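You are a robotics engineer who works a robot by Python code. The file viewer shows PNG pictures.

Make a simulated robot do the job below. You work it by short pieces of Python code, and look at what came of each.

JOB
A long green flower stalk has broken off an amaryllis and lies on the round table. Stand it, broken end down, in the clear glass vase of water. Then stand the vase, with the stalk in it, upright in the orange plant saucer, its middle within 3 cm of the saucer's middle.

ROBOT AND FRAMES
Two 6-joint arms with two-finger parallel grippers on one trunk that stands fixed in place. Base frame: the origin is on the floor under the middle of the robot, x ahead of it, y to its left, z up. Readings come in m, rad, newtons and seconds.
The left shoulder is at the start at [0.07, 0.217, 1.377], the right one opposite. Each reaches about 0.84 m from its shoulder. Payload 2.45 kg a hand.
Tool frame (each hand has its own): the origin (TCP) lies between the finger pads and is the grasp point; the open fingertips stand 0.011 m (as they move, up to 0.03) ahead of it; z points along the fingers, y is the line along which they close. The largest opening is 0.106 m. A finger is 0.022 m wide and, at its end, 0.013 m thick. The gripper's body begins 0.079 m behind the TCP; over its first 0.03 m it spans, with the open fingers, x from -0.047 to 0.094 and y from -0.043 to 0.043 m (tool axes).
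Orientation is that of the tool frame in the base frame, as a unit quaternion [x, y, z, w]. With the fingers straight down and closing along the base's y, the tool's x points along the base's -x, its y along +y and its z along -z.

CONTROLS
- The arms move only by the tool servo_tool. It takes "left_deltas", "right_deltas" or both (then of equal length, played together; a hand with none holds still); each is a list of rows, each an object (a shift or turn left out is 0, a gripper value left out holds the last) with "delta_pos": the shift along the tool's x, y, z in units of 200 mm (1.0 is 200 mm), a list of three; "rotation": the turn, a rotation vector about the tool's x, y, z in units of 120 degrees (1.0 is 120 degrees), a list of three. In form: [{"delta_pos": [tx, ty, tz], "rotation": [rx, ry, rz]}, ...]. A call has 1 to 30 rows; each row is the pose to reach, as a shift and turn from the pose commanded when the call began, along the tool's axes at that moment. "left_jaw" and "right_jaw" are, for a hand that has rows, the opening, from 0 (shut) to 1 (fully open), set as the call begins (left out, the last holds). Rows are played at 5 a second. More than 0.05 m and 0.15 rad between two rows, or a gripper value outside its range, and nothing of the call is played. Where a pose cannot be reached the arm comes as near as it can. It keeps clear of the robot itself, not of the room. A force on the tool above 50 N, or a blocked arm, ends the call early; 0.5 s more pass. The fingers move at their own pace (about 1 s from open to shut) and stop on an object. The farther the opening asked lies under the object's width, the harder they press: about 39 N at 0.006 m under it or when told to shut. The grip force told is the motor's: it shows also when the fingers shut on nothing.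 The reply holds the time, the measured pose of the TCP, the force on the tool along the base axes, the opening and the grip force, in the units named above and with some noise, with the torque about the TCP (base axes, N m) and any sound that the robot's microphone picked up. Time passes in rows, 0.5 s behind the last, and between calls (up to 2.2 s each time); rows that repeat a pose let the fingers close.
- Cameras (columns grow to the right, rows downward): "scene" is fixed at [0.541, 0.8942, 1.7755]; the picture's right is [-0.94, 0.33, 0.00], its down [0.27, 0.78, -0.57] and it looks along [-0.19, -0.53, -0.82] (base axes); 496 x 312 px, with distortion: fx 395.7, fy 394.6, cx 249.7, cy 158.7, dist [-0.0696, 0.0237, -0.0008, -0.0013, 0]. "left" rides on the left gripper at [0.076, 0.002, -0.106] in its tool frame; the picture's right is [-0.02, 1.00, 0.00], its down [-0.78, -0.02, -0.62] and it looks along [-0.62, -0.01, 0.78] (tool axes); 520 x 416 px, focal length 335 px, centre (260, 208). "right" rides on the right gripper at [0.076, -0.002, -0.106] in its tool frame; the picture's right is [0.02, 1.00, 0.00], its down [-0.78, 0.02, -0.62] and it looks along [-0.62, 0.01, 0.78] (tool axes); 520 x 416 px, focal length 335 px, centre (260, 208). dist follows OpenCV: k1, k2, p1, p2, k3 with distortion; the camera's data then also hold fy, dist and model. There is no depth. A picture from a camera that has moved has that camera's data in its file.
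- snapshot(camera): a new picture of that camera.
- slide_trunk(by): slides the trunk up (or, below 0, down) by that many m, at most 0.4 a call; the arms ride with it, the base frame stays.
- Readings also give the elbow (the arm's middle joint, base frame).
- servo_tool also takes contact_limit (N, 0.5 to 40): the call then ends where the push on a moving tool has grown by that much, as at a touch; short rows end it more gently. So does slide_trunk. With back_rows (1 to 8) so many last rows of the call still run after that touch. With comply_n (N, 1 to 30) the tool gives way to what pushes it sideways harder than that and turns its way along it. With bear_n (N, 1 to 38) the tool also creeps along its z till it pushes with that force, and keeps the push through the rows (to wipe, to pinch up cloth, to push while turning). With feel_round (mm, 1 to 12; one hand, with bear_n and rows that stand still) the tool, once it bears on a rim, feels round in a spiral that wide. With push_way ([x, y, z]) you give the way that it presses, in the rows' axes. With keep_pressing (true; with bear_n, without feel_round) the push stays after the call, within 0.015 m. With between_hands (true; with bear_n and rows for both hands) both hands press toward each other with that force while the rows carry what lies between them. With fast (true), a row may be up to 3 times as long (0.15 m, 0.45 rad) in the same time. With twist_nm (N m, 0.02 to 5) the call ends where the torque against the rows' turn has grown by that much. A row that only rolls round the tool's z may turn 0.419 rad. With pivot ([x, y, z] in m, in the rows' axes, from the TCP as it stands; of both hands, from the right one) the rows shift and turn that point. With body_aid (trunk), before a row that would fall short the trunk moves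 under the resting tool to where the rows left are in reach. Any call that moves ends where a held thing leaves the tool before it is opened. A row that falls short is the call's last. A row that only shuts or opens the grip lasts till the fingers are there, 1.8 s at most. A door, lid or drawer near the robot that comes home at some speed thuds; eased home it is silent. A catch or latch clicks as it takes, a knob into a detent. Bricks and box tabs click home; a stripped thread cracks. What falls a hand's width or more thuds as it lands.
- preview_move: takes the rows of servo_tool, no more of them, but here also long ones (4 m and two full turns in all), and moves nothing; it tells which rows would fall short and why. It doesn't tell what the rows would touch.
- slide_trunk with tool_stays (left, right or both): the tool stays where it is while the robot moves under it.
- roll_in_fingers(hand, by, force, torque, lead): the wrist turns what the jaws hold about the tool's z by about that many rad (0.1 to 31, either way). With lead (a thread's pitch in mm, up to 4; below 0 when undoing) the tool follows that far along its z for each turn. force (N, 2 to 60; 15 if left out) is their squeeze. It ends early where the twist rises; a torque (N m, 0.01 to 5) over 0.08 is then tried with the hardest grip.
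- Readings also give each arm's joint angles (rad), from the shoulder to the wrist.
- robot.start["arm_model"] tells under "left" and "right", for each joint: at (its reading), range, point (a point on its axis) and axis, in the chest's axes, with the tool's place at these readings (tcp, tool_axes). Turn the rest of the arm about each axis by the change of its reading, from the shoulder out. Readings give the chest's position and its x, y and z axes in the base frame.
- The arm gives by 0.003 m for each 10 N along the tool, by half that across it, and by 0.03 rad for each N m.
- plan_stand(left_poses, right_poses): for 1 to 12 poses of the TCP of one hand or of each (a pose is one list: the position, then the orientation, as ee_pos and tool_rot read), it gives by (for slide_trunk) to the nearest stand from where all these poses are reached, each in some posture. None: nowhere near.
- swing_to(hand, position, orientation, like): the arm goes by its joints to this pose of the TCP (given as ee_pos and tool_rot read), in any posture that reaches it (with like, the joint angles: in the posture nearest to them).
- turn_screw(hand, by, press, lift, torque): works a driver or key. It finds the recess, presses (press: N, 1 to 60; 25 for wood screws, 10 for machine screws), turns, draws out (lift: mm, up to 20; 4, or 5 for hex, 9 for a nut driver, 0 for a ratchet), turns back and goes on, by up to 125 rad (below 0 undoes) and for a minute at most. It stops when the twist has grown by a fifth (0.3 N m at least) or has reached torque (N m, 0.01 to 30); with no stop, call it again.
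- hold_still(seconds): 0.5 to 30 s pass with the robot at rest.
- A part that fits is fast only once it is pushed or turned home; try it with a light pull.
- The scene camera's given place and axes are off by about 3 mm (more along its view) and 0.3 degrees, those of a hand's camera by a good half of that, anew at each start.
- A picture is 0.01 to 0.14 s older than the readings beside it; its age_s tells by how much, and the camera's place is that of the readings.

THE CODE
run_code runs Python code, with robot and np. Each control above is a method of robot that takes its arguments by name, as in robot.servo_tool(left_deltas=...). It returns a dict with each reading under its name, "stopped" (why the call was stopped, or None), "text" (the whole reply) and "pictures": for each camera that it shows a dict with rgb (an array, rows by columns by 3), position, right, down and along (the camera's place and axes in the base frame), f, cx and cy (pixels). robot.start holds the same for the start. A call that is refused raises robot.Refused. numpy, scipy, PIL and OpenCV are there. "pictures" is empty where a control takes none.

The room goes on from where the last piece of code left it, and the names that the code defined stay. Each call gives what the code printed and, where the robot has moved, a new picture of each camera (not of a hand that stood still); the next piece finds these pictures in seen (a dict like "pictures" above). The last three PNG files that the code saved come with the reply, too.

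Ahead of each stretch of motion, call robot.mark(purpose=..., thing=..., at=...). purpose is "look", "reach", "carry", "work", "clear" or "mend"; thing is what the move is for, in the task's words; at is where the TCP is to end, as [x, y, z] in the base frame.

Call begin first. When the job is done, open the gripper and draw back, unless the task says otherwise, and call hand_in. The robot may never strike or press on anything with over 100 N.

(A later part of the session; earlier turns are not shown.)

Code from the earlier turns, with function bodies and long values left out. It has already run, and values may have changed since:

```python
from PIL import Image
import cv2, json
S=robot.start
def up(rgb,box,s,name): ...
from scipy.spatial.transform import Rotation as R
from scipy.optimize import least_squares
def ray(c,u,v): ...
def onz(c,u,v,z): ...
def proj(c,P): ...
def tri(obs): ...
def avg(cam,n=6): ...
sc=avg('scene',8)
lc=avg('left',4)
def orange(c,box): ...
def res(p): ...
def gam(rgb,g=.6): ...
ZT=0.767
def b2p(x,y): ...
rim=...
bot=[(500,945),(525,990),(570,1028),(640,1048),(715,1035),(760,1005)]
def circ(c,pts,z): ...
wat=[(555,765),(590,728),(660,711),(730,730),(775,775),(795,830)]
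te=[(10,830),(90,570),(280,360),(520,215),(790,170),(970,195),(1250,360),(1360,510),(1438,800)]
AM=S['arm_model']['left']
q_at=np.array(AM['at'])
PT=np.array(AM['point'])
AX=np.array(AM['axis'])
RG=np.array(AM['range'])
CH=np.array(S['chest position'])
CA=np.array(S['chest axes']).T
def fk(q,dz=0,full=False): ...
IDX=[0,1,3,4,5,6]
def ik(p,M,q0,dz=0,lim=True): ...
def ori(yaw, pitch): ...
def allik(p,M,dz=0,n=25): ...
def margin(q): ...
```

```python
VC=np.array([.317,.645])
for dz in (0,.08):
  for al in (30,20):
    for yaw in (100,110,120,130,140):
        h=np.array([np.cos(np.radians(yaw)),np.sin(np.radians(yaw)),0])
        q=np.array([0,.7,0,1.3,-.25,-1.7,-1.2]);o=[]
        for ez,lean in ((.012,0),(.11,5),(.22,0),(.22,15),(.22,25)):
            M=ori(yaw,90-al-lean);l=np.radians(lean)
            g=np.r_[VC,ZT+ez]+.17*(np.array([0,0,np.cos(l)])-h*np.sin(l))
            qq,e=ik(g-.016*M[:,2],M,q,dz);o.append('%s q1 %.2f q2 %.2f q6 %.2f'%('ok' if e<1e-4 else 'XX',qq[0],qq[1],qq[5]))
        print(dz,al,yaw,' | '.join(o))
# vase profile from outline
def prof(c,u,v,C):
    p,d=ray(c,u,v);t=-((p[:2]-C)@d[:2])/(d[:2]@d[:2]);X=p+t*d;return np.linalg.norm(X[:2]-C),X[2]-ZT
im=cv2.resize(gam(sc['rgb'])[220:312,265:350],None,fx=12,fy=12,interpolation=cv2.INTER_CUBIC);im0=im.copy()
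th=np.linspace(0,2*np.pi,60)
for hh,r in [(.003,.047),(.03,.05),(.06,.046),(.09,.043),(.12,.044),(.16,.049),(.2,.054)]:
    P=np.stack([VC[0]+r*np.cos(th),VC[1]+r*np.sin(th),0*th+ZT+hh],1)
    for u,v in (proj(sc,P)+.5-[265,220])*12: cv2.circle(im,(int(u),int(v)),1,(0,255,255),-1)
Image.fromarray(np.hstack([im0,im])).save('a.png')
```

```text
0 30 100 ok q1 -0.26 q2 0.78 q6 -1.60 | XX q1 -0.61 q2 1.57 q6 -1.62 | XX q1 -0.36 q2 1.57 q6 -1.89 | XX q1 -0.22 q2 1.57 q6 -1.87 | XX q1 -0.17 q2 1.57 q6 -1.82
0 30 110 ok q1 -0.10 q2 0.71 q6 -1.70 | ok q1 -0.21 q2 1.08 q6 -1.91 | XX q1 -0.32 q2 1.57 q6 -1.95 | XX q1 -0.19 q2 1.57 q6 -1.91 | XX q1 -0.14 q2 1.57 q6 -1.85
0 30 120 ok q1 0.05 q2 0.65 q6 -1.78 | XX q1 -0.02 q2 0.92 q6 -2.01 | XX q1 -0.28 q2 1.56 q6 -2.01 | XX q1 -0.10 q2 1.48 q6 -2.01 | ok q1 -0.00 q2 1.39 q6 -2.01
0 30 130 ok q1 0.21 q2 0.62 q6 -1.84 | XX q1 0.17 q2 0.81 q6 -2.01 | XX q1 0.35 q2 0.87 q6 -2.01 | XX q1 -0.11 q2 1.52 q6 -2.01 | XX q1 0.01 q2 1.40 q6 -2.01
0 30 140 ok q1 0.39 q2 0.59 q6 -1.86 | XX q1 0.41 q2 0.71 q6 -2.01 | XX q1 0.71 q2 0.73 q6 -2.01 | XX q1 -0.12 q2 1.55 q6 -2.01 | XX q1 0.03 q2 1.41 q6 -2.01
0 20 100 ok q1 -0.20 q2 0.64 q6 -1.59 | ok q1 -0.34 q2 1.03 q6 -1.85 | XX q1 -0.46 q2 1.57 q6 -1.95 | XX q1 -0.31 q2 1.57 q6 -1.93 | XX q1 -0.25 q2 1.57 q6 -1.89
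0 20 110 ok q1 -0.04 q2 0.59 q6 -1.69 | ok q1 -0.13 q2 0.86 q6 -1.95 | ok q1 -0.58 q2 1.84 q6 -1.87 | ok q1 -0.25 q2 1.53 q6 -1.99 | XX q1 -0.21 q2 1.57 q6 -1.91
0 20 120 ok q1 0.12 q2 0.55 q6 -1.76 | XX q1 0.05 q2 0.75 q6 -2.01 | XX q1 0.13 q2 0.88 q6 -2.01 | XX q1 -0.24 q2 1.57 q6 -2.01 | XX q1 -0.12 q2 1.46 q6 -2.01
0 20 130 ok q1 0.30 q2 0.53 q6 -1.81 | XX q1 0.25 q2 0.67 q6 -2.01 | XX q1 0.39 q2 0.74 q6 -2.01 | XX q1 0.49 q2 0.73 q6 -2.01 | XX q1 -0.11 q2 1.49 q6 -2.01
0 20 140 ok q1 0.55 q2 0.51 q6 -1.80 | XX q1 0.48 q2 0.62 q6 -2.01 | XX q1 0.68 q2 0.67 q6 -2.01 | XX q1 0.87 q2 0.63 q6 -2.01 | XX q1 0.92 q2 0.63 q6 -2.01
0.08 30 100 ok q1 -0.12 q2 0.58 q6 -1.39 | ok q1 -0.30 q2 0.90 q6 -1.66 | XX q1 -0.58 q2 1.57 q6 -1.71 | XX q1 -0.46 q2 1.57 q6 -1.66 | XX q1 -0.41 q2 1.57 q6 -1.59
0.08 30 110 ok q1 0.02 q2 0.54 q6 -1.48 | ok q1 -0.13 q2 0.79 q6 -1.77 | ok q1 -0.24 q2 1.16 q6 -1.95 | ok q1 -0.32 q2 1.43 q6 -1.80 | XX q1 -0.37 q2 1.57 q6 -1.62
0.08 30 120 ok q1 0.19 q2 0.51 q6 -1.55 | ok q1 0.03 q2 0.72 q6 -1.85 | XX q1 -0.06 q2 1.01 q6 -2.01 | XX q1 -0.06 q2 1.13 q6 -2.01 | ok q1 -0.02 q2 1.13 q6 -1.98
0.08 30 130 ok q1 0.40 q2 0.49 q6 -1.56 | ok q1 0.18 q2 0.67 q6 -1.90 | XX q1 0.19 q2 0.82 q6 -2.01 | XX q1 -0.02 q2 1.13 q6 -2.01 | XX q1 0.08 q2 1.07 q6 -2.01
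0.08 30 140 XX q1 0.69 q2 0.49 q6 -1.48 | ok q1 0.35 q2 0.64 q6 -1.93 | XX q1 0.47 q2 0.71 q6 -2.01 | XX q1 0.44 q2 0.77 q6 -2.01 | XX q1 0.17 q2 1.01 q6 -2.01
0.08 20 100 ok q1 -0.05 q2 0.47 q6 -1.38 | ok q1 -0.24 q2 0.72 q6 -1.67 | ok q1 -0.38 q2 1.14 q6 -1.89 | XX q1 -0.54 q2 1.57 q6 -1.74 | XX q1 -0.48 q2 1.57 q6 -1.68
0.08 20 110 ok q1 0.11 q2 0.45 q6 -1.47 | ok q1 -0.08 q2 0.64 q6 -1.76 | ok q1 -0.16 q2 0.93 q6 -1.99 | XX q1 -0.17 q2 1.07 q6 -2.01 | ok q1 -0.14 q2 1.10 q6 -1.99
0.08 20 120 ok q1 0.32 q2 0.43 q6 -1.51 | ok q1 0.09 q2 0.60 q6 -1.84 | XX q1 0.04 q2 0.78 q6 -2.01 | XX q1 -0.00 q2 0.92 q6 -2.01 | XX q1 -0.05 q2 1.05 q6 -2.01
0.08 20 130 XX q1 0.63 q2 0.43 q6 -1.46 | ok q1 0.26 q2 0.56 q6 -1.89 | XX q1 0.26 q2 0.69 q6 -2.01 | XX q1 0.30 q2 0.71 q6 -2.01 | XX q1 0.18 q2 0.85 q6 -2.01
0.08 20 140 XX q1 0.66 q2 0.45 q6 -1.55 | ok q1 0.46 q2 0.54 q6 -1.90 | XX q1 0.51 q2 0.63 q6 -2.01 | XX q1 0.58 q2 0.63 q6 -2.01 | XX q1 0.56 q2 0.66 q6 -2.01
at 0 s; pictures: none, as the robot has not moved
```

View /workdir/runs/start0/a.png

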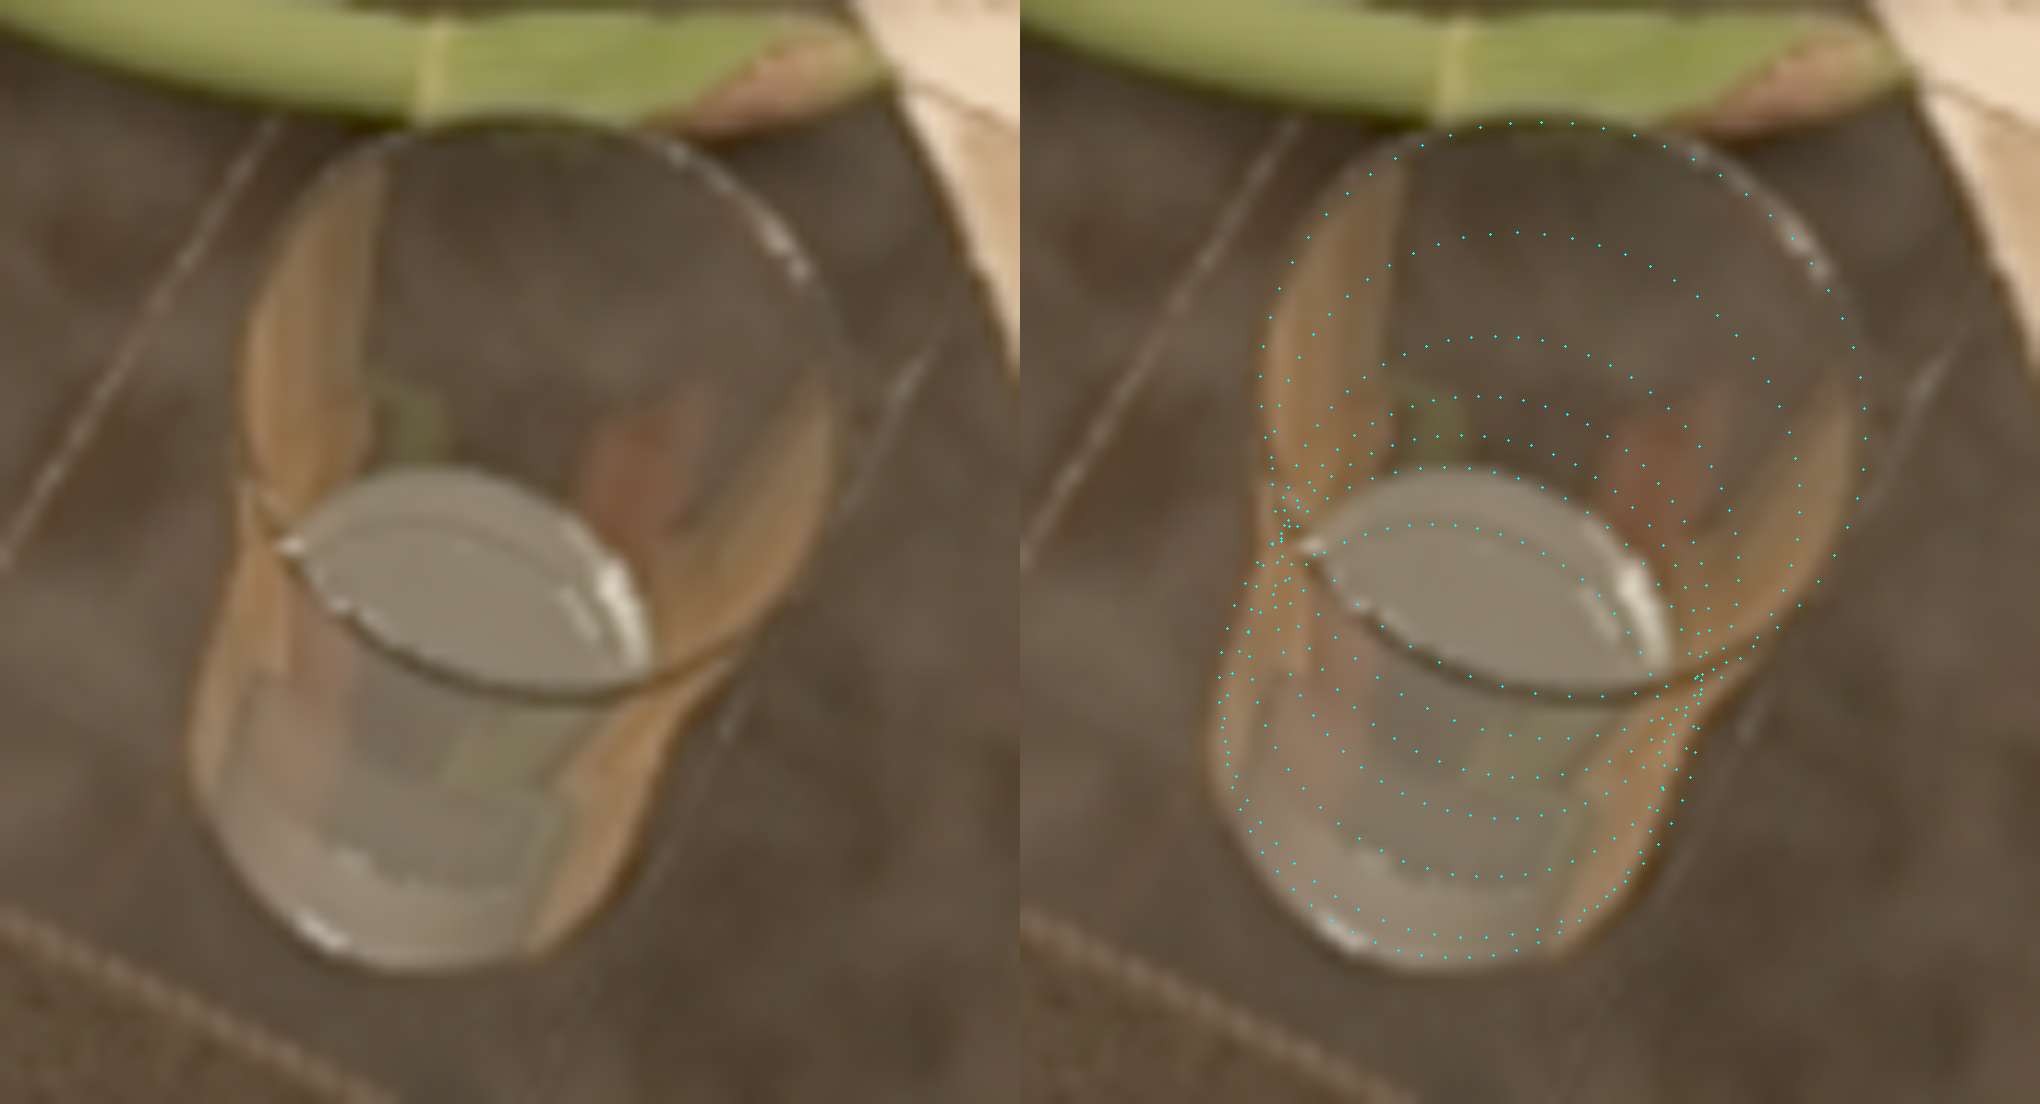

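```python
G=np.array([.267,.502,ZT+.016]);E=np.array([.3874,.4015,ZT+.016])
for al in (15,20,25):
  Mg=ori(153,-al);Pg=G-.017*Mg[:,2];Et=Mg.T@(E-Pg)
  for dz in (0,.085):
    o=[]
    for yaw in (80,90,100,110):
        M=ori(yaw,90-al);p=np.r_[VC,ZT+.225]-M@Et
        qq,e=ik(p,M,[0,.7,0,1.3,-.25,-1.7,-1.2],dz);o.append('%d %s q1 %.2f q2 %.2f q6 %.2f'%(yaw,'ok' if e<1e-4 else 'XX',qq[0],qq[1],qq[5]))
    print(al,dz,' | '.join(o))
Mg=ori(153,-20);Pg=G-.017*Mg[:,2];Ppre=Pg-.09*Mg[:,2]
for P in (Pg,Ppre,Pg-.06*Mg[:,2],Pg+[0,0,.09]):
    print(P,ik(P,Mg,[-0.79, 1.01, 0.0, 1.32, 2.18, -0.48, -1.61]))
qp,_=ik(Ppre,Mg,[-0.79, 1.01, 0.0, 1.32, 2.18, -0.48, -1.61])
for t in np.linspace(0,1,9):
    p,M,pts=fk(q_at+(qp-q_at)*t,0,True);print(t,p,M[:,2],pts[3],pts[5])
```

```text
15 0 80 XX q1 -0.61 q2 1.57 q6 -1.78 | 90 XX q1 -0.55 q2 1.57 q6 -1.84 | 100 ok q1 -0.19 q2 1.10 q6 -1.96 | 110 XX q1 0.03 q2 0.89 q6 -2.01
15 0.085 80 ok q1 -0.57 q2 1.17 q6 -1.62 | 90 ok q1 -0.33 q2 0.93 q6 -1.70 | 100 ok q1 -0.14 q2 0.79 q6 -1.78 | 110 ok q1 0.03 q2 0.70 q6 -1.85
20 0 80 XX q1 -0.56 q2 1.57 q6 -1.75 | 90 XX q1 -0.49 q2 1.57 q6 -1.81 | 100 ok q1 -0.23 q2 1.24 q6 -1.95 | 110 XX q1 0.03 q2 0.96 q6 -2.01
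20 0.085 80 ok q1 -0.77 q2 1.57 q6 -1.59 | 90 ok q1 -0.36 q2 1.04 q6 -1.71 | 100 ok q1 -0.16 q2 0.87 q6 -1.80 | 110 ok q1 0.02 q2 0.76 q6 -1.88
25 0 80 XX q1 -0.50 q2 1.57 q6 -1.72 | 90 XX q1 -0.44 q2 1.57 q6 -1.78 | 100 ok q1 -0.36 q2 1.52 q6 -1.86 | 110 XX q1 -0.03 q2 1.10 q6 -2.01
25 0.085 80 XX q1 -0.73 q2 1.57 q6 -1.54 | 90 ok q1 -0.42 q2 1.20 q6 -1.70 | 100 ok q1 -0.18 q2 0.96 q6 -1.81 | 110 ok q1 0.00 q2 0.83 q6 -1.89
[0.2618 0.5046 0.799 ] (array([-0.7339,  1.0291,  0.    ,  1.4226,  1.5835, -0.5271, -0.999 ]), np.float64(1.7833715976570493e-09))
[0.2344 0.5186 0.8835] (array([-1.1519,  1.4971,  0.    ,  1.4974,  2.6758, -0.2876, -1.6205]), np.float64(0.044999391171113165))
[0.2435 0.514  0.8554] (array([-1.1519,  1.4816,  0.    ,  1.5436,  2.5539, -0.2216, -1.5119]), np.float64(0.017214003444054285))
[0.2618 0.5046 0.889 ] (array([-1.1445,  1.5706,  0.    ,  1.5598,  2.5761, -0.2303, -1.4431]), np.float64(0.04095478484703952))
0.0 [0.3859 0.476  1.3817] [ 0.0017  0.0012 -1.    ] [0.0685 0.4723 1.5334] [0.3856 0.4757 1.5987]
0.125 [0.4227 0.4586 1.3107] [ 0.0186 -0.1564 -0.9875] [0.0953 0.4834 1.5112] [0.4187 0.4925 1.525 ]
0.25 [0.4455 0.4432 1.2384] [ 0.0453 -0.299  -0.9532] [0.1146 0.4929 1.4843] [0.4357 0.508  1.4452]
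0.375 [0.4547 0.4333 1.1661] [ 0.0897 -0.4096 -0.9079] [0.1255 0.5008 1.4547] [0.4353 0.5222 1.3631]
0.5 [0.45   0.4318 1.0942] [ 0.1519 -0.4747 -0.867 ] [0.1276 0.507  1.4246] [0.4171 0.5349 1.2823]
0.625 [0.4298 0.4405 1.0233] [ 0.2224 -0.4854 -0.8456] [0.1213 0.5114 1.3962] [0.3816 0.5458 1.2068]
0.75 [0.3915 0.4597 0.9552] [ 0.2836 -0.4387 -0.8528] [0.1072 0.5142 1.3716] [0.33   0.555  1.1402]
0.875 [0.3325 0.4889 0.8935] [ 0.3137 -0.3377 -0.8875] [0.0868 0.5151 1.3526] [0.2645 0.5622 1.0861]
1.0 [0.2514 0.5257 0.8441] [ 0.2926 -0.1913 -0.9369] [0.0615 0.5143 1.3408] [0.1879 0.5673 1.0474]
at 0 s; pictures: none, as the robot has not moved
```

```python
DZ=.085
Ppre=Pg-.08*Mg[:,2]
qg,e=ik(Pg,Mg,[-0.79, 1.01, 0.0, 1.32, 2.18, -0.48, -1.61],DZ);print(qg,e)
for d in (.02,.04,.06,.08,.1):
    print(d,ik(Pg-d*Mg[:,2],Mg,qg,DZ))
qp,_=ik(Ppre,Mg,qg,DZ)
for t in np.linspace(0,1,9):
    p,M,pts=fk(q_at+(qp-q_at)*t,DZ,True);print(t,p,M[:,2],M[:,1],pts[5])
def sm(t): t=np.clip(t,0,1);return t*t*(3-2*t)
def bez(Ps,t):
    Ps=[np.array(p,float) for p in Ps]
    while len(Ps)>1: Ps=[a+(b-a)*t for a,b in zip(Ps[:-1],Ps[1:])]
    return Ps[0]
Et=Mg.T@(E-Pg)
Mh=ori(97,70);Ph=np.r_[VC,ZT+.23]-Mh@Et;print(Et,Ph)
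q=qg
for t in np.linspace(0,1,15):
    p=bez([Pg,Pg+[0.0,0,.12],Ph+[0,-.09,-.0],Ph],t)
    M=ori(bez([153,150,105,97],t),bez([-20,-12,55,70],t))
    q,e=ik(p,M,q,DZ);en=p+M@Et
    print(round(t,2),p,q[IDX].round(2),round(e,4),'end',en,round(np.linalg.norm(en[:2]-VC),3))
```

```text
[-0.3676  0.6975  0.      0.9888  1.4635 -0.663  -1.3445] 1.2672635323065871e-13
0.02 (array([-0.4621,  0.7607,  0.    ,  1.1011,  1.4928, -0.6442, -1.2727]), np.float64(1.1568686727591304e-08))
0.04 (array([-0.5564,  0.8327,  0.    ,  1.1995,  1.5391, -0.6138, -1.2148]), np.float64(1.0504461451804163e-10))
0.06 (array([-0.6555,  0.9165,  0.    ,  1.2875,  1.6068, -0.5686, -1.1714]), np.float64(1.6631686149356073e-13))
0.08 (array([-0.766 ,  1.0174,  0.    ,  1.3672,  1.7077, -0.5035, -1.1494]), np.float64(5.206893433113788e-09))
0.1 (array([-0.9006,  1.1473,  0.    ,  1.44  ,  1.8798, -0.4082, -1.1764]), np.float64(4.9856095932371214e-09))
0.0 [0.3859 0.476  1.4667] [ 0.0017  0.0012 -1.    ] [0.0007 1.     0.0012] [0.3856 0.4757 1.6837]
0.125 [0.4237 0.4845 1.3963] [ 0.0538 -0.095  -0.994 ] [ 0.1296  0.9877 -0.0874] [0.4121 0.5051 1.612 ]
0.25 [0.4478 0.4916 1.3201] [ 0.1044 -0.1787 -0.9784] [ 0.2328  0.9608 -0.1507] [0.4252 0.5303 1.5324]
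0.375 [0.4567 0.4979 1.2401] [ 0.1547 -0.2422 -0.9578] [ 0.3112  0.9321 -0.1854] [0.4231 0.5505 1.4479]
0.5 [0.4487 0.5039 1.1583] [ 0.2038 -0.28   -0.9381] [ 0.3671  0.9102 -0.1919] [0.4045 0.5647 1.3619]
0.625 [0.4229 0.5095 1.0775] [ 0.2486 -0.2894 -0.9244] [ 0.4039  0.8984 -0.1727] [0.369  0.5724 1.2781]
0.75 [0.3787 0.5142 1.0008] [ 0.2841 -0.2702 -0.92  ] [ 0.4263  0.895  -0.1312] [0.3171 0.5729 1.2004]
0.875 [0.3165 0.5171 0.9318] [ 0.3046 -0.2242 -0.9257] [ 0.4404  0.8949 -0.0718] [0.2504 0.5658 1.1327]
1.0 [0.2374 0.5171 0.8742] [ 0.3047 -0.1553 -0.9397] [ 0.454  0.891 -0.   ] [0.1713 0.5508 1.0781]
[-0.1437 -0.0349  0.0693] [0.3536 0.6334 1.1557]
0.0 [0.2618 0.5046 0.799 ] [-0.37  0.7   0.99  1.46 -0.66 -1.34] 0.0 end [0.3874 0.4015 0.783 ] 0.253
0.07 [0.2632 0.5052 0.8263] [-0.46  0.78  1.16  1.37 -0.68 -1.15] 0.0 end [0.3857 0.3998 0.8033] 0.255
0.14 [0.2669 0.507  0.8565] [-0.53  0.88  1.31  1.27 -0.74 -0.96] 0.0 end [0.3832 0.3977 0.8221] 0.256
0.21 [0.2727 0.5101 0.8887] [-0.58  0.99  1.44  1.2  -0.83 -0.81] 0.0 end [0.3791 0.3964 0.8396] 0.256
0.29 [0.28   0.5144 0.9222] [-0.59  1.1   1.54  1.13 -0.95 -0.71] 0.0 end [0.3729 0.3975 0.8561] 0.254
0.36 [0.2886 0.52   0.9561] [-0.55  1.17  1.62  1.07 -1.12 -0.66] 0.0 end [0.3645 0.4025 0.872 ] 0.247
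0.43 [0.2979 0.527  0.9898] [-0.47  1.17  1.67  0.96 -1.33 -0.67] 0.0 end [0.3544 0.4128 0.8876] 0.235
0.5 [0.3077 0.5353 1.0223] [-0.36  1.11  1.72  0.8  -1.56 -0.75] 0.0 end [0.3437 0.4292 0.9036] 0.217
0.57 [0.3175 0.5449 1.0531] [-0.26  1.04  1.75  0.6  -1.76 -0.87] 0.0 end [0.3336 0.4517 0.92  ] 0.194
0.64 [0.3268 0.556  1.0812] [-0.19  0.96  1.77  0.37 -1.89 -1.02] 0.0 end [0.3254 0.4797 0.9369] 0.165
0.71 [0.3354 0.5685 1.106 ] [-0.15  0.91  1.79  0.16 -1.94 -1.17] 0.0 end [0.3198 0.5118 0.9536] 0.133
0.79 [0.3427 0.5825 1.1266] [-0.15  0.89  1.8  -0.02 -1.94 -1.29] 0.0 end [0.3171 0.5461 0.9695] 0.099
0.86 [0.3485 0.5979 1.1423] [-0.16  0.89  1.8  -0.15 -1.91 -1.36] 0.0 end [0.3166 0.5808 0.983 ] 0.064
0.93 [0.3522 0.6149 1.1522] [-0.19  0.91  1.79 -0.23 -1.85 -1.38] 0.0 end [0.317  0.6142 0.9928] 0.031
1.0 [0.3536 0.6334 1.1557] [-0.22  0.93  1.76 -0.28 -1.79 -1.38] 0.0 end [0.317 0.645 0.997] 0.0
at 0 s; pictures: none, as the robot has not moved
```

```python
def state(r):
    global P,M,Q,LR
    LR=r;P=np.array(r['left_ee_pos']);M=R.from_quat(r['left_tool_rot']).as_matrix();Q=np.array(r['left_joint angles'])
    print('stopped',r['stopped'],'P',P,'z',M[:,2],'gap',r['left_finger_gap'],'gf',r['left_grasp_force'],'F',r['left_ft_force'],'T',r['left_ft_torque'],'q',Q,'chest',r.get('chest position'))
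def rows(poses,P0,M0):
    return [{'delta_pos':(M0.T@(p-P0)/.2).tolist(),'rotation':(R.from_matrix(M0.T@m).as_rotvec()/np.radians(120)).tolist()} for p,m in poses]
def check(poses,q,dz):
    for p,m in poses:
        q,e=ik(p,m,q,dz);print(p,q[IDX].round(2),round(e,4))
Pm=np.array([.375,.465,1.02]);Mm=ori(156,-12)
qm,e=ik(Pm,Mm,qp,DZ);print(qm,e)
for t in np.linspace(0,1,6): print(fk(q_at+(qm-q_at)*t,DZ)[0])
assert e<1e-4 and qm[1]<1.45
robot.mark(purpose='reach',thing='green flower stalk',at=Pg.tolist())
state(robot.slide_trunk(by=DZ))
state(robot.swing_to(hand='left',position=Pm.tolist(),orientation=R.from_matrix(Mm).as_quat().tolist(),like=qm.tolist()))
print(LR['text'])
```

```text
[-0.7138  1.5706  0.      1.7611  1.4657 -0.669  -0.2108] 0.0016428781469229518
[0.3859 0.476  1.4667]
[0.4276 0.4866 1.374 ]
[0.4469 0.4908 1.277 ]
[0.4438 0.4884 1.1817]
[0.4193 0.4795 1.094 ]
[0.3761 0.4649 1.019 ]
Traceback (most recent call last):
  File "code9", line 14, in <module>
    assert e<1e-4 and qm[1]<1.45
           ^^^^^^^^^^^^^^^^^^^^^
AssertionError
at 0 s; pictures: none, as the robot has not moved
```

```python
Pm=np.array([.385,.47,.99]);Mm=ori(156,-12)
qm,e=ik(Pm,Mm,qp,DZ);print(qm,e)
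assert e<1e-4 and qm[1]<1.45
robot.mark(purpose='reach',thing='green flower stalk',at=Pg.tolist())
state(robot.slide_trunk(by=DZ))
state(robot.swing_to(hand='left',position=Pm.tolist(),orientation=R.from_matrix(Mm).as_quat().tolist(),like=qm.tolist()))
print(LR['text'])
```

```text
[-0.3973  1.114   0.      1.6493  1.1689 -1.013  -0.3805] 8.62600528142603e-09
stopped the arm was blocked (left hand on something outside, left, 1.66 m up); the commanded pose is now the measured one P [0.3904 0.4775 1.4272] z [-0.002 -0.002 -1.   ] gap 0.1061 gf 0.1 F [-0.9, 0.4, -0.7] T [-0.01, -0.02, 0.01] q [ 0.185  2.138  0.     1.637  2.147 -1.721  0.056] chest [0.0037, 0.0029, 1.4193]
Traceback (most recent call last):
  File "code10", line 7, in <module>
    state(robot.swing_to(hand='left',position=Pm.tolist(),orientation=R.from_matrix(Mm).as_quat().tolist(),like=qm.tolist()))
          ~~~~~~~~~~~~~~^^^^^^^^^^^^^^^^^^^^^^^^^^^^^^^^^^^^^^^^^^^^^^^^^^^^^^^^^^^^^^^^^^^^^^^^^^^^^^^^^^^^^^^^^^^^^^^^^^^^
Refused: it found no way there; nothing moved
at 1 s; pictures: scene, right, left
```

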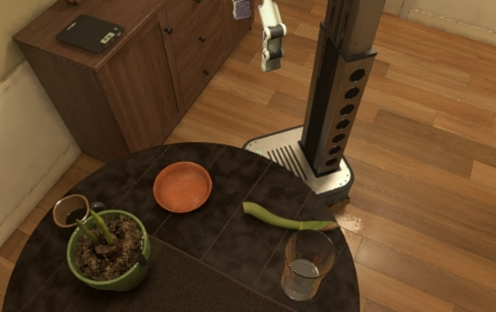

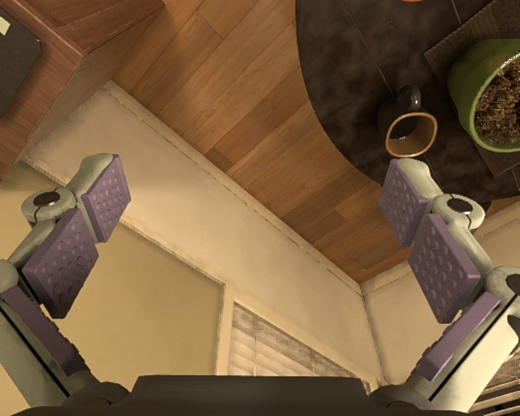

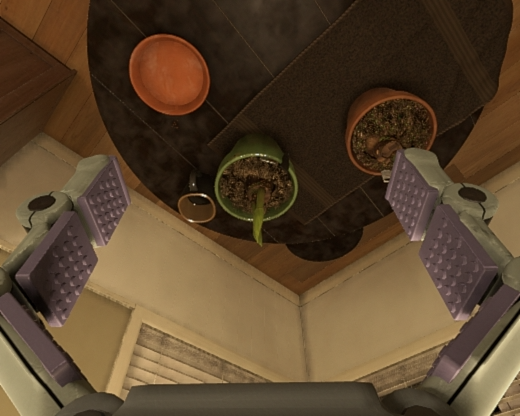

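```python
print(LR['text'])
dz=LR['chest position'][2]-CH[2];print(dz,fk(Q,dz,True))
poses=[(P+[0,0,-d],M) for d in np.arange(.04,.45,.04)]
r=robot.preview_move(left_deltas=rows(poses,P,M));print(r['text'])
check(poses,Q,dz)
r=robot.preview_move(left_deltas=rows([(Pm,Mm)],P,M));print(r)
def pl(p,m): return [*map(float,p),*map(float,R.from_matrix(m).as_quat())]
for n,p,m in [('m',Pm,Mm),('pre',Ppre,Mg),('g',Pg,Mg),('h',Ph,Mh)]:
    print(n,robot.plan_stand(left_poses=[pl(p,m)])['text'])
```

```text
clock: 1.3
left_ee_pos: [0.3904, 0.4775, 1.4272]
left_tool_rot: [0.001, 1.0, -0.001, -0.001]
left_ft_force: [-0.9, 0.4, -0.7]
left_ft_torque: [-0.01, -0.02, 0.01]
left_finger_gap: 0.1061
left_grasp_force: 0.1
left_joint angles: [0.185, 2.138, 0.0, 1.637, 2.147, -1.721, 0.056]
left_elbow: [0.0694, 0.4683, 1.584]
right_ee_pos: [0.6269, 0.0284, 1.35]
right_tool_rot: [0.0, 1.0, -0.001, -0.001]
right_ft_force: [0.0, 0.2, 0.2]
right_ft_torque: [-0.03, -0.02, 0.01]
right_finger_gap: 0.1062
right_grasp_force: 0.2
right_joint angles: [1.667, -0.405, 0.0, 0.297, 0.04, -1.957, 0.419]
right_elbow: [0.3369, -0.0986, 1.4751]
the left wrist leant on something, up to 18 N
trunk travel left (down, up): [-0.891, 0.049]
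chest position: [0.0037, 0.0029, 1.4193]
chest axes: [[1.0, 0.0, -0.0023], [0.0, 1.0, -0.0021], [0.0023, 0.0021, 1.0]]
stops so far: 1
stopped: the arm was blocked (left hand on something outside, left, 1.66 m up); the commanded pose is now the measured one
0.04299999999999993 (array([0.3863, 0.4756, 1.4292]), array([[-1.    ,  0.0003, -0.001 ],
       [ 0.0004,  1.    ,  0.0006],
       [ 0.001 ,  0.0006, -1.    ]]), array([[0.0695, 0.1485, 1.4197],
       [0.0695, 0.2175, 1.4198],
       [0.0607, 0.2928, 1.4669],
       [0.0692, 0.4685, 1.5824],
       [0.1701, 0.4877, 1.6136],
       [0.3865, 0.4754, 1.6462],
       [0.3864, 0.4755, 1.5912]]))
left hand would fall short: row 3, 4, 5, 6, 7, 8, 9, 10, 11 (row 3: the arm can't take that pose from this posture; short by 0.039 m and 0.0 rad; another posture of the arm reaches the last pose; with body_aid the robot looks for a place from which the rows are in reach)
[0.3904 0.4775 1.3872] [ 0.21  1.98  1.71  2.   -1.73  0.12] 0.0
[0.3904 0.4775 1.3472] [ 0.35  1.67  1.77  1.74 -1.89  0.21] 0.0
[0.3904 0.4775 1.3072] [ 0.31  1.57  1.78  1.64 -1.9   0.22] 0.0109
[0.3904 0.4775 1.2672] [ 0.19  1.57  1.79  1.62 -1.8   0.22] 0.019
[0.3904 0.4775 1.2272] [ 0.07  1.57  1.79  1.59 -1.69  0.22] 0.0233
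[0.3904 0.4775 1.1872] [-0.05  1.57  1.79  1.57 -1.57  0.22] 0.0237
[0.3904 0.4775 1.1472] [-0.17  1.57  1.79  1.54 -1.45  0.22] 0.0203
[0.3904 0.4775 1.1072] [-0.28  1.57  1.78  1.51 -1.32  0.22] 0.013
[0.3904 0.4775 1.0672] [-0.4   1.57  1.78  1.49 -1.19  0.22] 0.002
[0.3904 0.4775 1.0272] [-0.23  1.21  1.72  1.18 -1.4   0.14] 0.0
[0.3904 0.4775 0.9872] [-0.17  1.03  1.64  1.02 -1.44  0.06] 0.0
{'stopped': None, 'text': 'left hand would fall short: row 1 (row 1: joint 5 at its end (1 is at the shoulder); short by 0.369 m and 0.401 rad; the last pose is in reach with the trunk moved by -0.45 m; with body_aid the robot looks for a place from which the rows are in reach)', 'left hand would fall short': 'row 1 (row 1: joint 5 at its end (1 is at the shoulder); short by 0.369 m and 0.401 rad; the last pose is in reach with the trunk moved by -0.45 m; with body_aid the robot looks for a place from which the rows are in reach)', 'pictures': {}}
m by: -0.5
pre by: 0.0
g by: 0.0
h by: 0.0
at 1 s; pictures: scene
```

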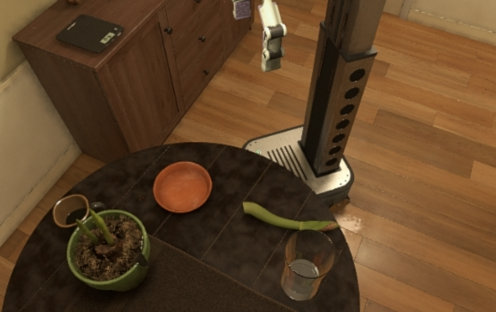

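```python
Pm=np.array([.385,.47,.965]);Mm=ori(156,-9)
qm,e=ik(Pm,Mm,qp,dz);print(qm,e,robot.plan_stand(left_poses=[pl(Pm,Mm)])['text'])
assert e<1e-4 and qm[1]<1.4
robot.mark(purpose='reach',thing='green flower stalk',at=Pg.tolist())
state(robot.servo_tool(left_deltas=rows([(P+[0,0,-d],M) for d in (.015,.04,.062)],P,M),left_jaw=.68))
assert LR['stopped'] is None
for t in np.linspace(0,1,7): 
    p,m,pts=fk(Q+(qm-Q)*t,dz,True);print(p,pts[5])
state(robot.swing_to(hand='left',position=Pm.tolist(),orientation=R.from_matrix(Mm).as_quat().tolist(),like=qm.tolist()))
print(LR['text'])
```

```text
[-0.3793  1.1538  0.      1.6818  1.1707 -1.0892 -0.333 ] 1.0397466647654114e-13 by: 0.0
stopped None P [0.3876 0.4779 1.3653] z [-0.004 -0.002 -1.   ] gap 0.072 gf 0.1 F [0.1, -0.2, -0.5] T [0.07, -0.01, -0.01] q [ 0.349  1.756  0.     1.772  1.824 -1.876  0.206] chest [0.004, 0.0031, 1.4182]
[0.3832 0.475  1.3683] [0.3832 0.4752 1.5853]
[0.4137 0.4783 1.3044] [0.4072 0.4835 1.5212]
[0.4328 0.48   1.2365] [0.4203 0.4893 1.4529]
[0.4397 0.4801 1.1665] [0.4217 0.4923 1.3824]
[0.434  0.4785 1.0965] [0.411  0.4925 1.3118]
[0.4156 0.4752 1.0286] [0.3883 0.4897 1.2434]
[0.385 0.47  0.965] [0.354  0.4838 1.1793]
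stopped None P [0.3849 0.4695 0.9645] z [ 0.1431 -0.0652 -0.9876] gap 0.072 gf 0.0 F [-0.4, 0.5, 0.7] T [0.0, -0.02, 0.0] q [-0.424  1.206  0.     1.703  1.204 -1.044 -0.307] chest [0.0043, 0.0024, 1.4185]
clock: 6.1
left_ee_pos: [0.3849, 0.4695, 0.9645]
left_tool_rot: [0.208, 0.975, -0.017, 0.077]
left_ft_force: [-0.4, 0.5, 0.7]
left_ft_torque: [0.0, -0.02, 0.0]
left_finger_gap: 0.072
left_grasp_force: 0.0
left_joint angles: [-0.424, 1.206, 0.0, 1.703, 1.204, -1.044, -0.307]
left_elbow: [0.0517, 0.4956, 1.3083]
right_ee_pos: [0.6277, 0.0285, 1.3491]
right_tool_rot: [0.0, 1.0, -0.001, -0.001]
right_ft_force: [0.0, 0.5, 0.5]
right_ft_torque: [0.0, 0.0, 0.01]
right_finger_gap: 0.1062
right_grasp_force: 0.1
right_joint angles: [1.665, -0.405, 0.0, 0.297, 0.04, -1.955, 0.419]
right_elbow: [0.3399, -0.1002, 1.4775]
trunk travel left (down, up): [-0.891, 0.049]
chest position: [0.0043, 0.0024, 1.4185]
chest axes: [[1.0, 0.0, -0.003], [0.0, 1.0, -0.002], [0.003, 0.002, 1.0]]
stops so far: 1
at 6 s; pictures: scene, left
```

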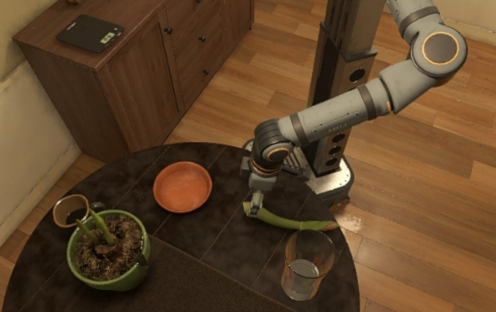

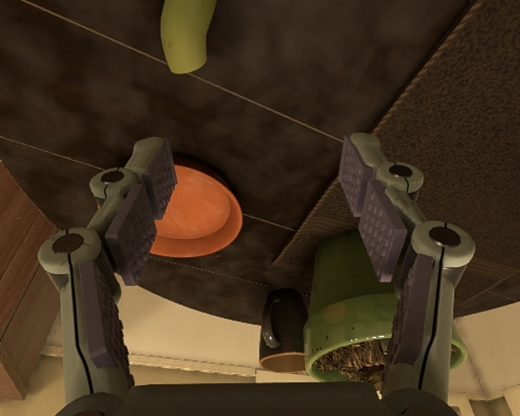

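```python
l2=avg('left',4)
up(gam(l2['rgb']),(100,0,460,280),4,'l2.png')
up(gam(lc['rgb']),(100,0,360,180),6,'l1.png')
```

```text
at 6 s; pictures: l2.png, l1.png
```

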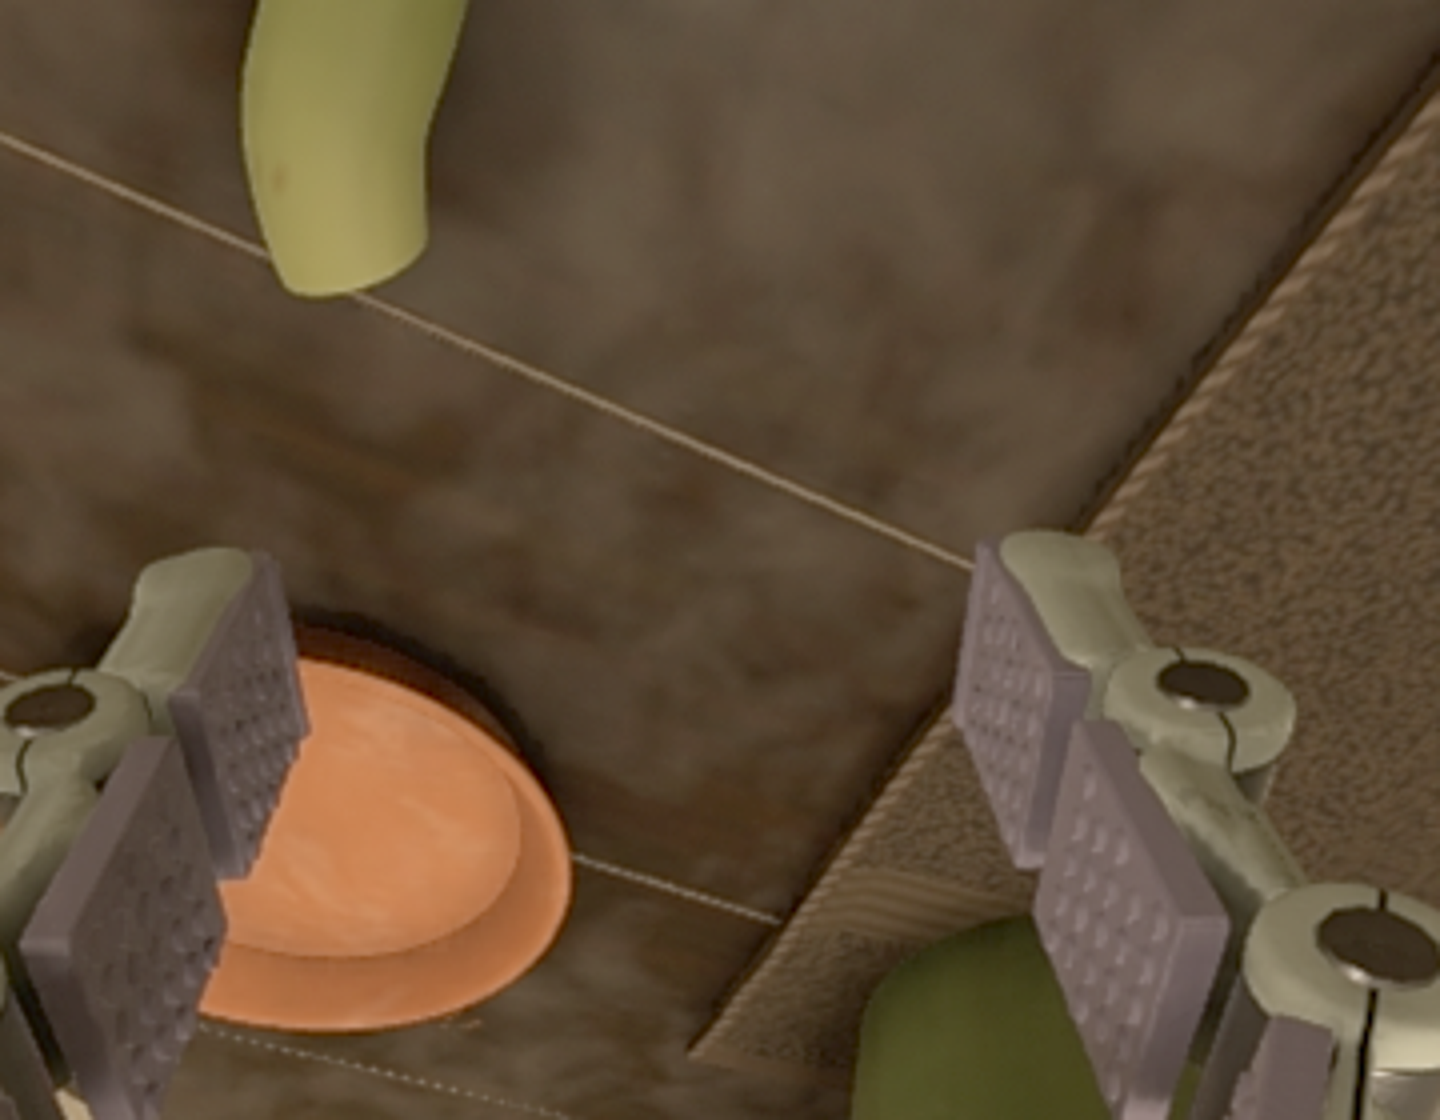

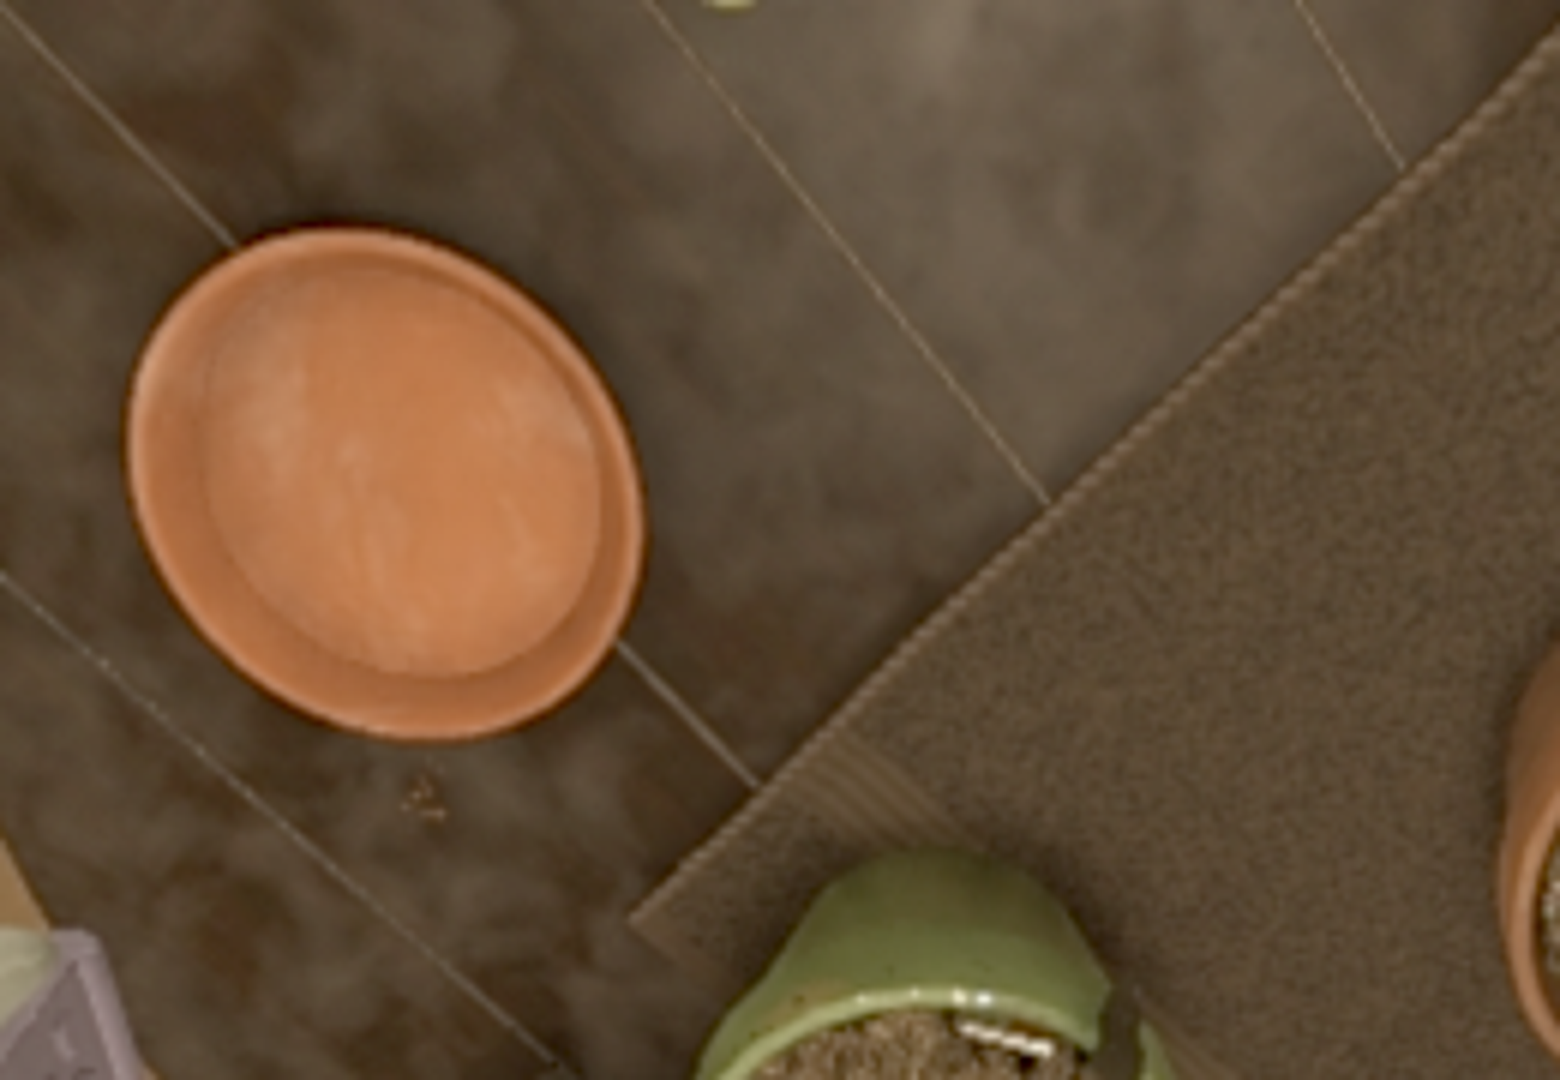

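```python
a1=lambda x,y:(100+x/6-.5,y/6-.5); a2=lambda x,y:(100+x/4-.5,y/4-.5)
print(tri([(lc,*a1(628,918)),(l2,*a2(688,1053))]))
print(tri([(lc,*a1(760,786)),(l2,*a2(783,922))]))
print(tri([(lc,*a1(440,817)),(l2,*a2(474,1023))]))
fl1=[(205,420),(225,330),(280,280),(350,268),(450,290),(540,360),(590,440),(601,520),(580,600),(520,660),(440,678),(350,655),(270,590),(220,500)]
fl2=[(420,715),(480,758),(513,800),(520,845),(500,895),(450,935),(380,955),(300,955),(240,945)]
for z in (.76,.765,.77,.775,.78): print(z,circ(lc,[a1(*p) for p in fl1],z),circ(l2,[a2(*p) for p in fl2],z))
for z in (.775,.78,.785,.79):
    print(z,onz(l2,*a2(283,288),z),onz(sc,*b2p(183,258),z),onz(l2,*a2(428,243),z),onz(sc,*b2p(195,345),z))
# seam
for z in (.76,.765,.77):
    A,B=onz(l2,*a2(0,137),z),onz(l2,*a2(970,566),z);n=np.cross(B-A,[0,0,1]);n/=np.linalg.norm(n)
    print(z,(onz(lc,*a1(650,0),z)-A)@n,(onz(lc,*a1(1047,500),z)-A)@n,(onz(sc,*b2p(0,505),z)-A)@n,(onz(sc,*b2p(368,0),z)-A)@n,n)
```

```text
(array([0.7081, 0.3354, 0.7674]), [array([0.4, 0.2]), array([-0.6, -0. ])])
(array([0.6557, 0.3938, 0.7602]), [array([0.9, 0.3]), array([-1.6,  0. ])])
(array([0.6658, 0.2643, 0.7592]), [array([-0., -0.]), array([0.1, 0. ])])
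0.76 (array([0.5371, 0.2755, 0.0699]), np.float64(0.00190897622664558)) (array([0.5467, 0.2712, 0.0687]), np.float64(0.0009604390089549326))
0.765 (array([0.5356, 0.2769, 0.0694]), np.float64(0.0018958543114225576)) (array([0.5426, 0.2752, 0.0675]), np.float64(0.0009443350684962493))
0.77 (array([0.5341, 0.2783, 0.069 ]), np.float64(0.0018827323961995207)) (array([0.5384, 0.2791, 0.0664]), np.float64(0.0009282311280375762))
0.775 (array([0.5325, 0.2797, 0.0685]), np.float64(0.0018696104809765028)) (array([0.5343, 0.2831, 0.0652]), np.float64(0.0009121271875789018))
0.78 (array([0.531 , 0.2811, 0.068 ]), np.float64(0.0018564885657534685)) (array([0.5302, 0.2871, 0.0641]), np.float64(0.0008960232471202426))
0.775 [0.3883 0.381  0.775 ] [0.3827 0.3809 0.775 ] [0.3933 0.4146 0.775 ] [0.3899 0.4151 0.775 ]
0.78 [0.3868 0.3833 0.78  ] [0.3835 0.3835 0.78  ] [0.3917 0.4163 0.78  ] [0.3906 0.4175 0.78  ]
0.785 [0.3852 0.3855 0.785 ] [0.3843 0.3861 0.785 ] [0.39   0.4179 0.785 ] [0.3914 0.4199 0.785 ]
0.79 [0.3837 0.3878 0.79  ] [0.3851 0.3886 0.79  ] [0.3884 0.4196 0.79  ] [0.3921 0.4223 0.79  ]
0.76 0.0016244510742015482 0.0024825499877866456 0.0005204189811424789 -0.0014854797378852302 [ 0.6267 -0.7793  0.    ]
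0.765 0.0033845027330015854 0.004236703248775399 0.0016386869057139302 -0.0003573354040621266 [ 0.6267 -0.7793  0.    ]
0.77 0.005144554391801628 0.005990856509764231 0.002756954830285346 0.0007708089297609499 [ 0.6267 -0.7793  0.    ]
at 6 s; pictures: none, as the robot has not moved
```

```python
ZT=.763
def slerp(A,B,t): return A@R.from_rotvec(R.from_matrix(A.T@B).as_rotvec()*t).as_matrix()
Ppre=Pg-.06*Mg[:,2]
n=9
poses=[(bez([P,(P+Ppre)/2+[-.025,.008,.0],Ppre],sm(t)),slerp(M,Mg,sm(t))) for t in np.arange(1,n+1)/n]
check(poses,Q,dz)
rw=rows(poses,P,M);pv=robot.preview_move(left_deltas=rw);print(pv['text'])
if 'left hand would fall short' not in pv:
    state(robot.servo_tool(left_deltas=rw,left_jaw=.56))
    l3=avg('left',3);up(gam(l3['rgb']),(0,0,520,416),2.5,'l3.png')
```

```text
[0.3784 0.4716 0.9608] [-0.43  1.19  1.69  1.2  -1.03 -0.33] 0.0
[0.3615 0.4769 0.9507] [-0.56  1.29  1.69  1.29 -0.87 -0.33] 0.0
[0.3386 0.4841 0.9362] [-0.78  1.46  1.69  1.44 -0.62 -0.34] 0.0
[0.3138 0.4919 0.919 ] [-0.97  1.57  1.67  1.61 -0.39 -0.43] 0.0021
[0.2903 0.4993 0.9009] [-1.07  1.57  1.63  1.8  -0.26 -0.64] 0.0004
[0.2706 0.5055 0.8837] [-0.97  1.36  1.58  1.72 -0.36 -0.77] 0.0
[0.2559 0.5101 0.8691] [-0.92  1.25  1.53  1.75 -0.39 -0.93] 0.0
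[0.2467 0.513  0.8591] [-0.9   1.18  1.48  1.79 -0.41 -1.04] 0.0
[0.2435 0.514  0.8554] [-0.88  1.16  1.47  1.8  -0.41 -1.09] 0.0
left hand would fall short: row 4, 5, 6 (row 4: the arm can't take that pose from this posture; short by 0.033 m and 0.035 rad; another posture of the arm reaches the last pose; with body_aid the robot looks for a place from which the rows are in reach)
at 6 s; pictures: scene
```

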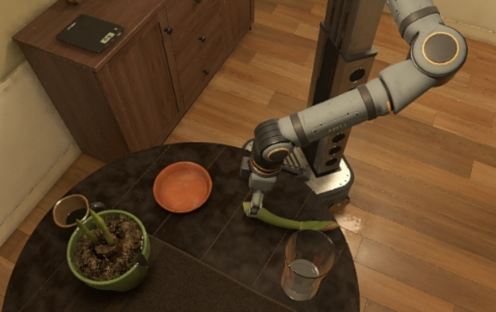

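```python
C=(P+Ppre)/2+[.03,-.008,0];C[2]=.868
poses=[(bez([P,C,Ppre],sm(t)),slerp(M,Mg,sm(t))) for t in np.arange(1,n+1)/n]
check(poses,Q,dz)
rw=rows(poses,P,M);pv=robot.preview_move(left_deltas=rw);print(pv['text'])
if 'left hand would fall short' not in pv:
    state(robot.servo_tool(left_deltas=rw,left_jaw=.56))
    l3=avg('left',3);up(gam(l3['rgb']),(0,0,520,416),2.5,'l3.png')
```

```text
[0.382  0.4705 0.958 ] [-0.39  1.14  1.67  1.17 -1.07 -0.35] 0.0
[0.3737 0.4733 0.9415] [-0.42  1.12  1.65  1.17 -1.01 -0.39] 0.0
[0.3598 0.478  0.9201] [-0.47  1.1   1.61  1.18 -0.93 -0.45] 0.0
[0.3405 0.4841 0.8986] [-0.54  1.09  1.57  1.23 -0.82 -0.52] 0.0
[0.3171 0.4915 0.8805] [-0.62  1.09  1.54  1.31 -0.71 -0.62] 0.0
[0.2917 0.4994 0.8675] [-0.71  1.11  1.51  1.43 -0.59 -0.74] 0.0
[0.268  0.5066 0.8599] [-0.79  1.13  1.49  1.59 -0.5  -0.88] 0.0
[0.2504 0.5119 0.8563] [-0.86  1.15  1.47  1.74 -0.44 -1.02] 0.0
[0.2435 0.514  0.8554] [-0.88  1.16  1.47  1.8  -0.41 -1.09] 0.0
every row is in reach
stopped None P [0.2427 0.5163 0.8554] z [ 0.302  -0.1515 -0.9412] gap 0.0588 gf 0.1 F [-0.2, 0.1, -0.3] T [-0.01, 0.03, 0.01] q [-0.923  1.19   0.     1.485  1.836 -0.38  -1.084] chest [0.0031, 0.0031, 1.4178]
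at 9 s; pictures: scene, left, l3.png
```

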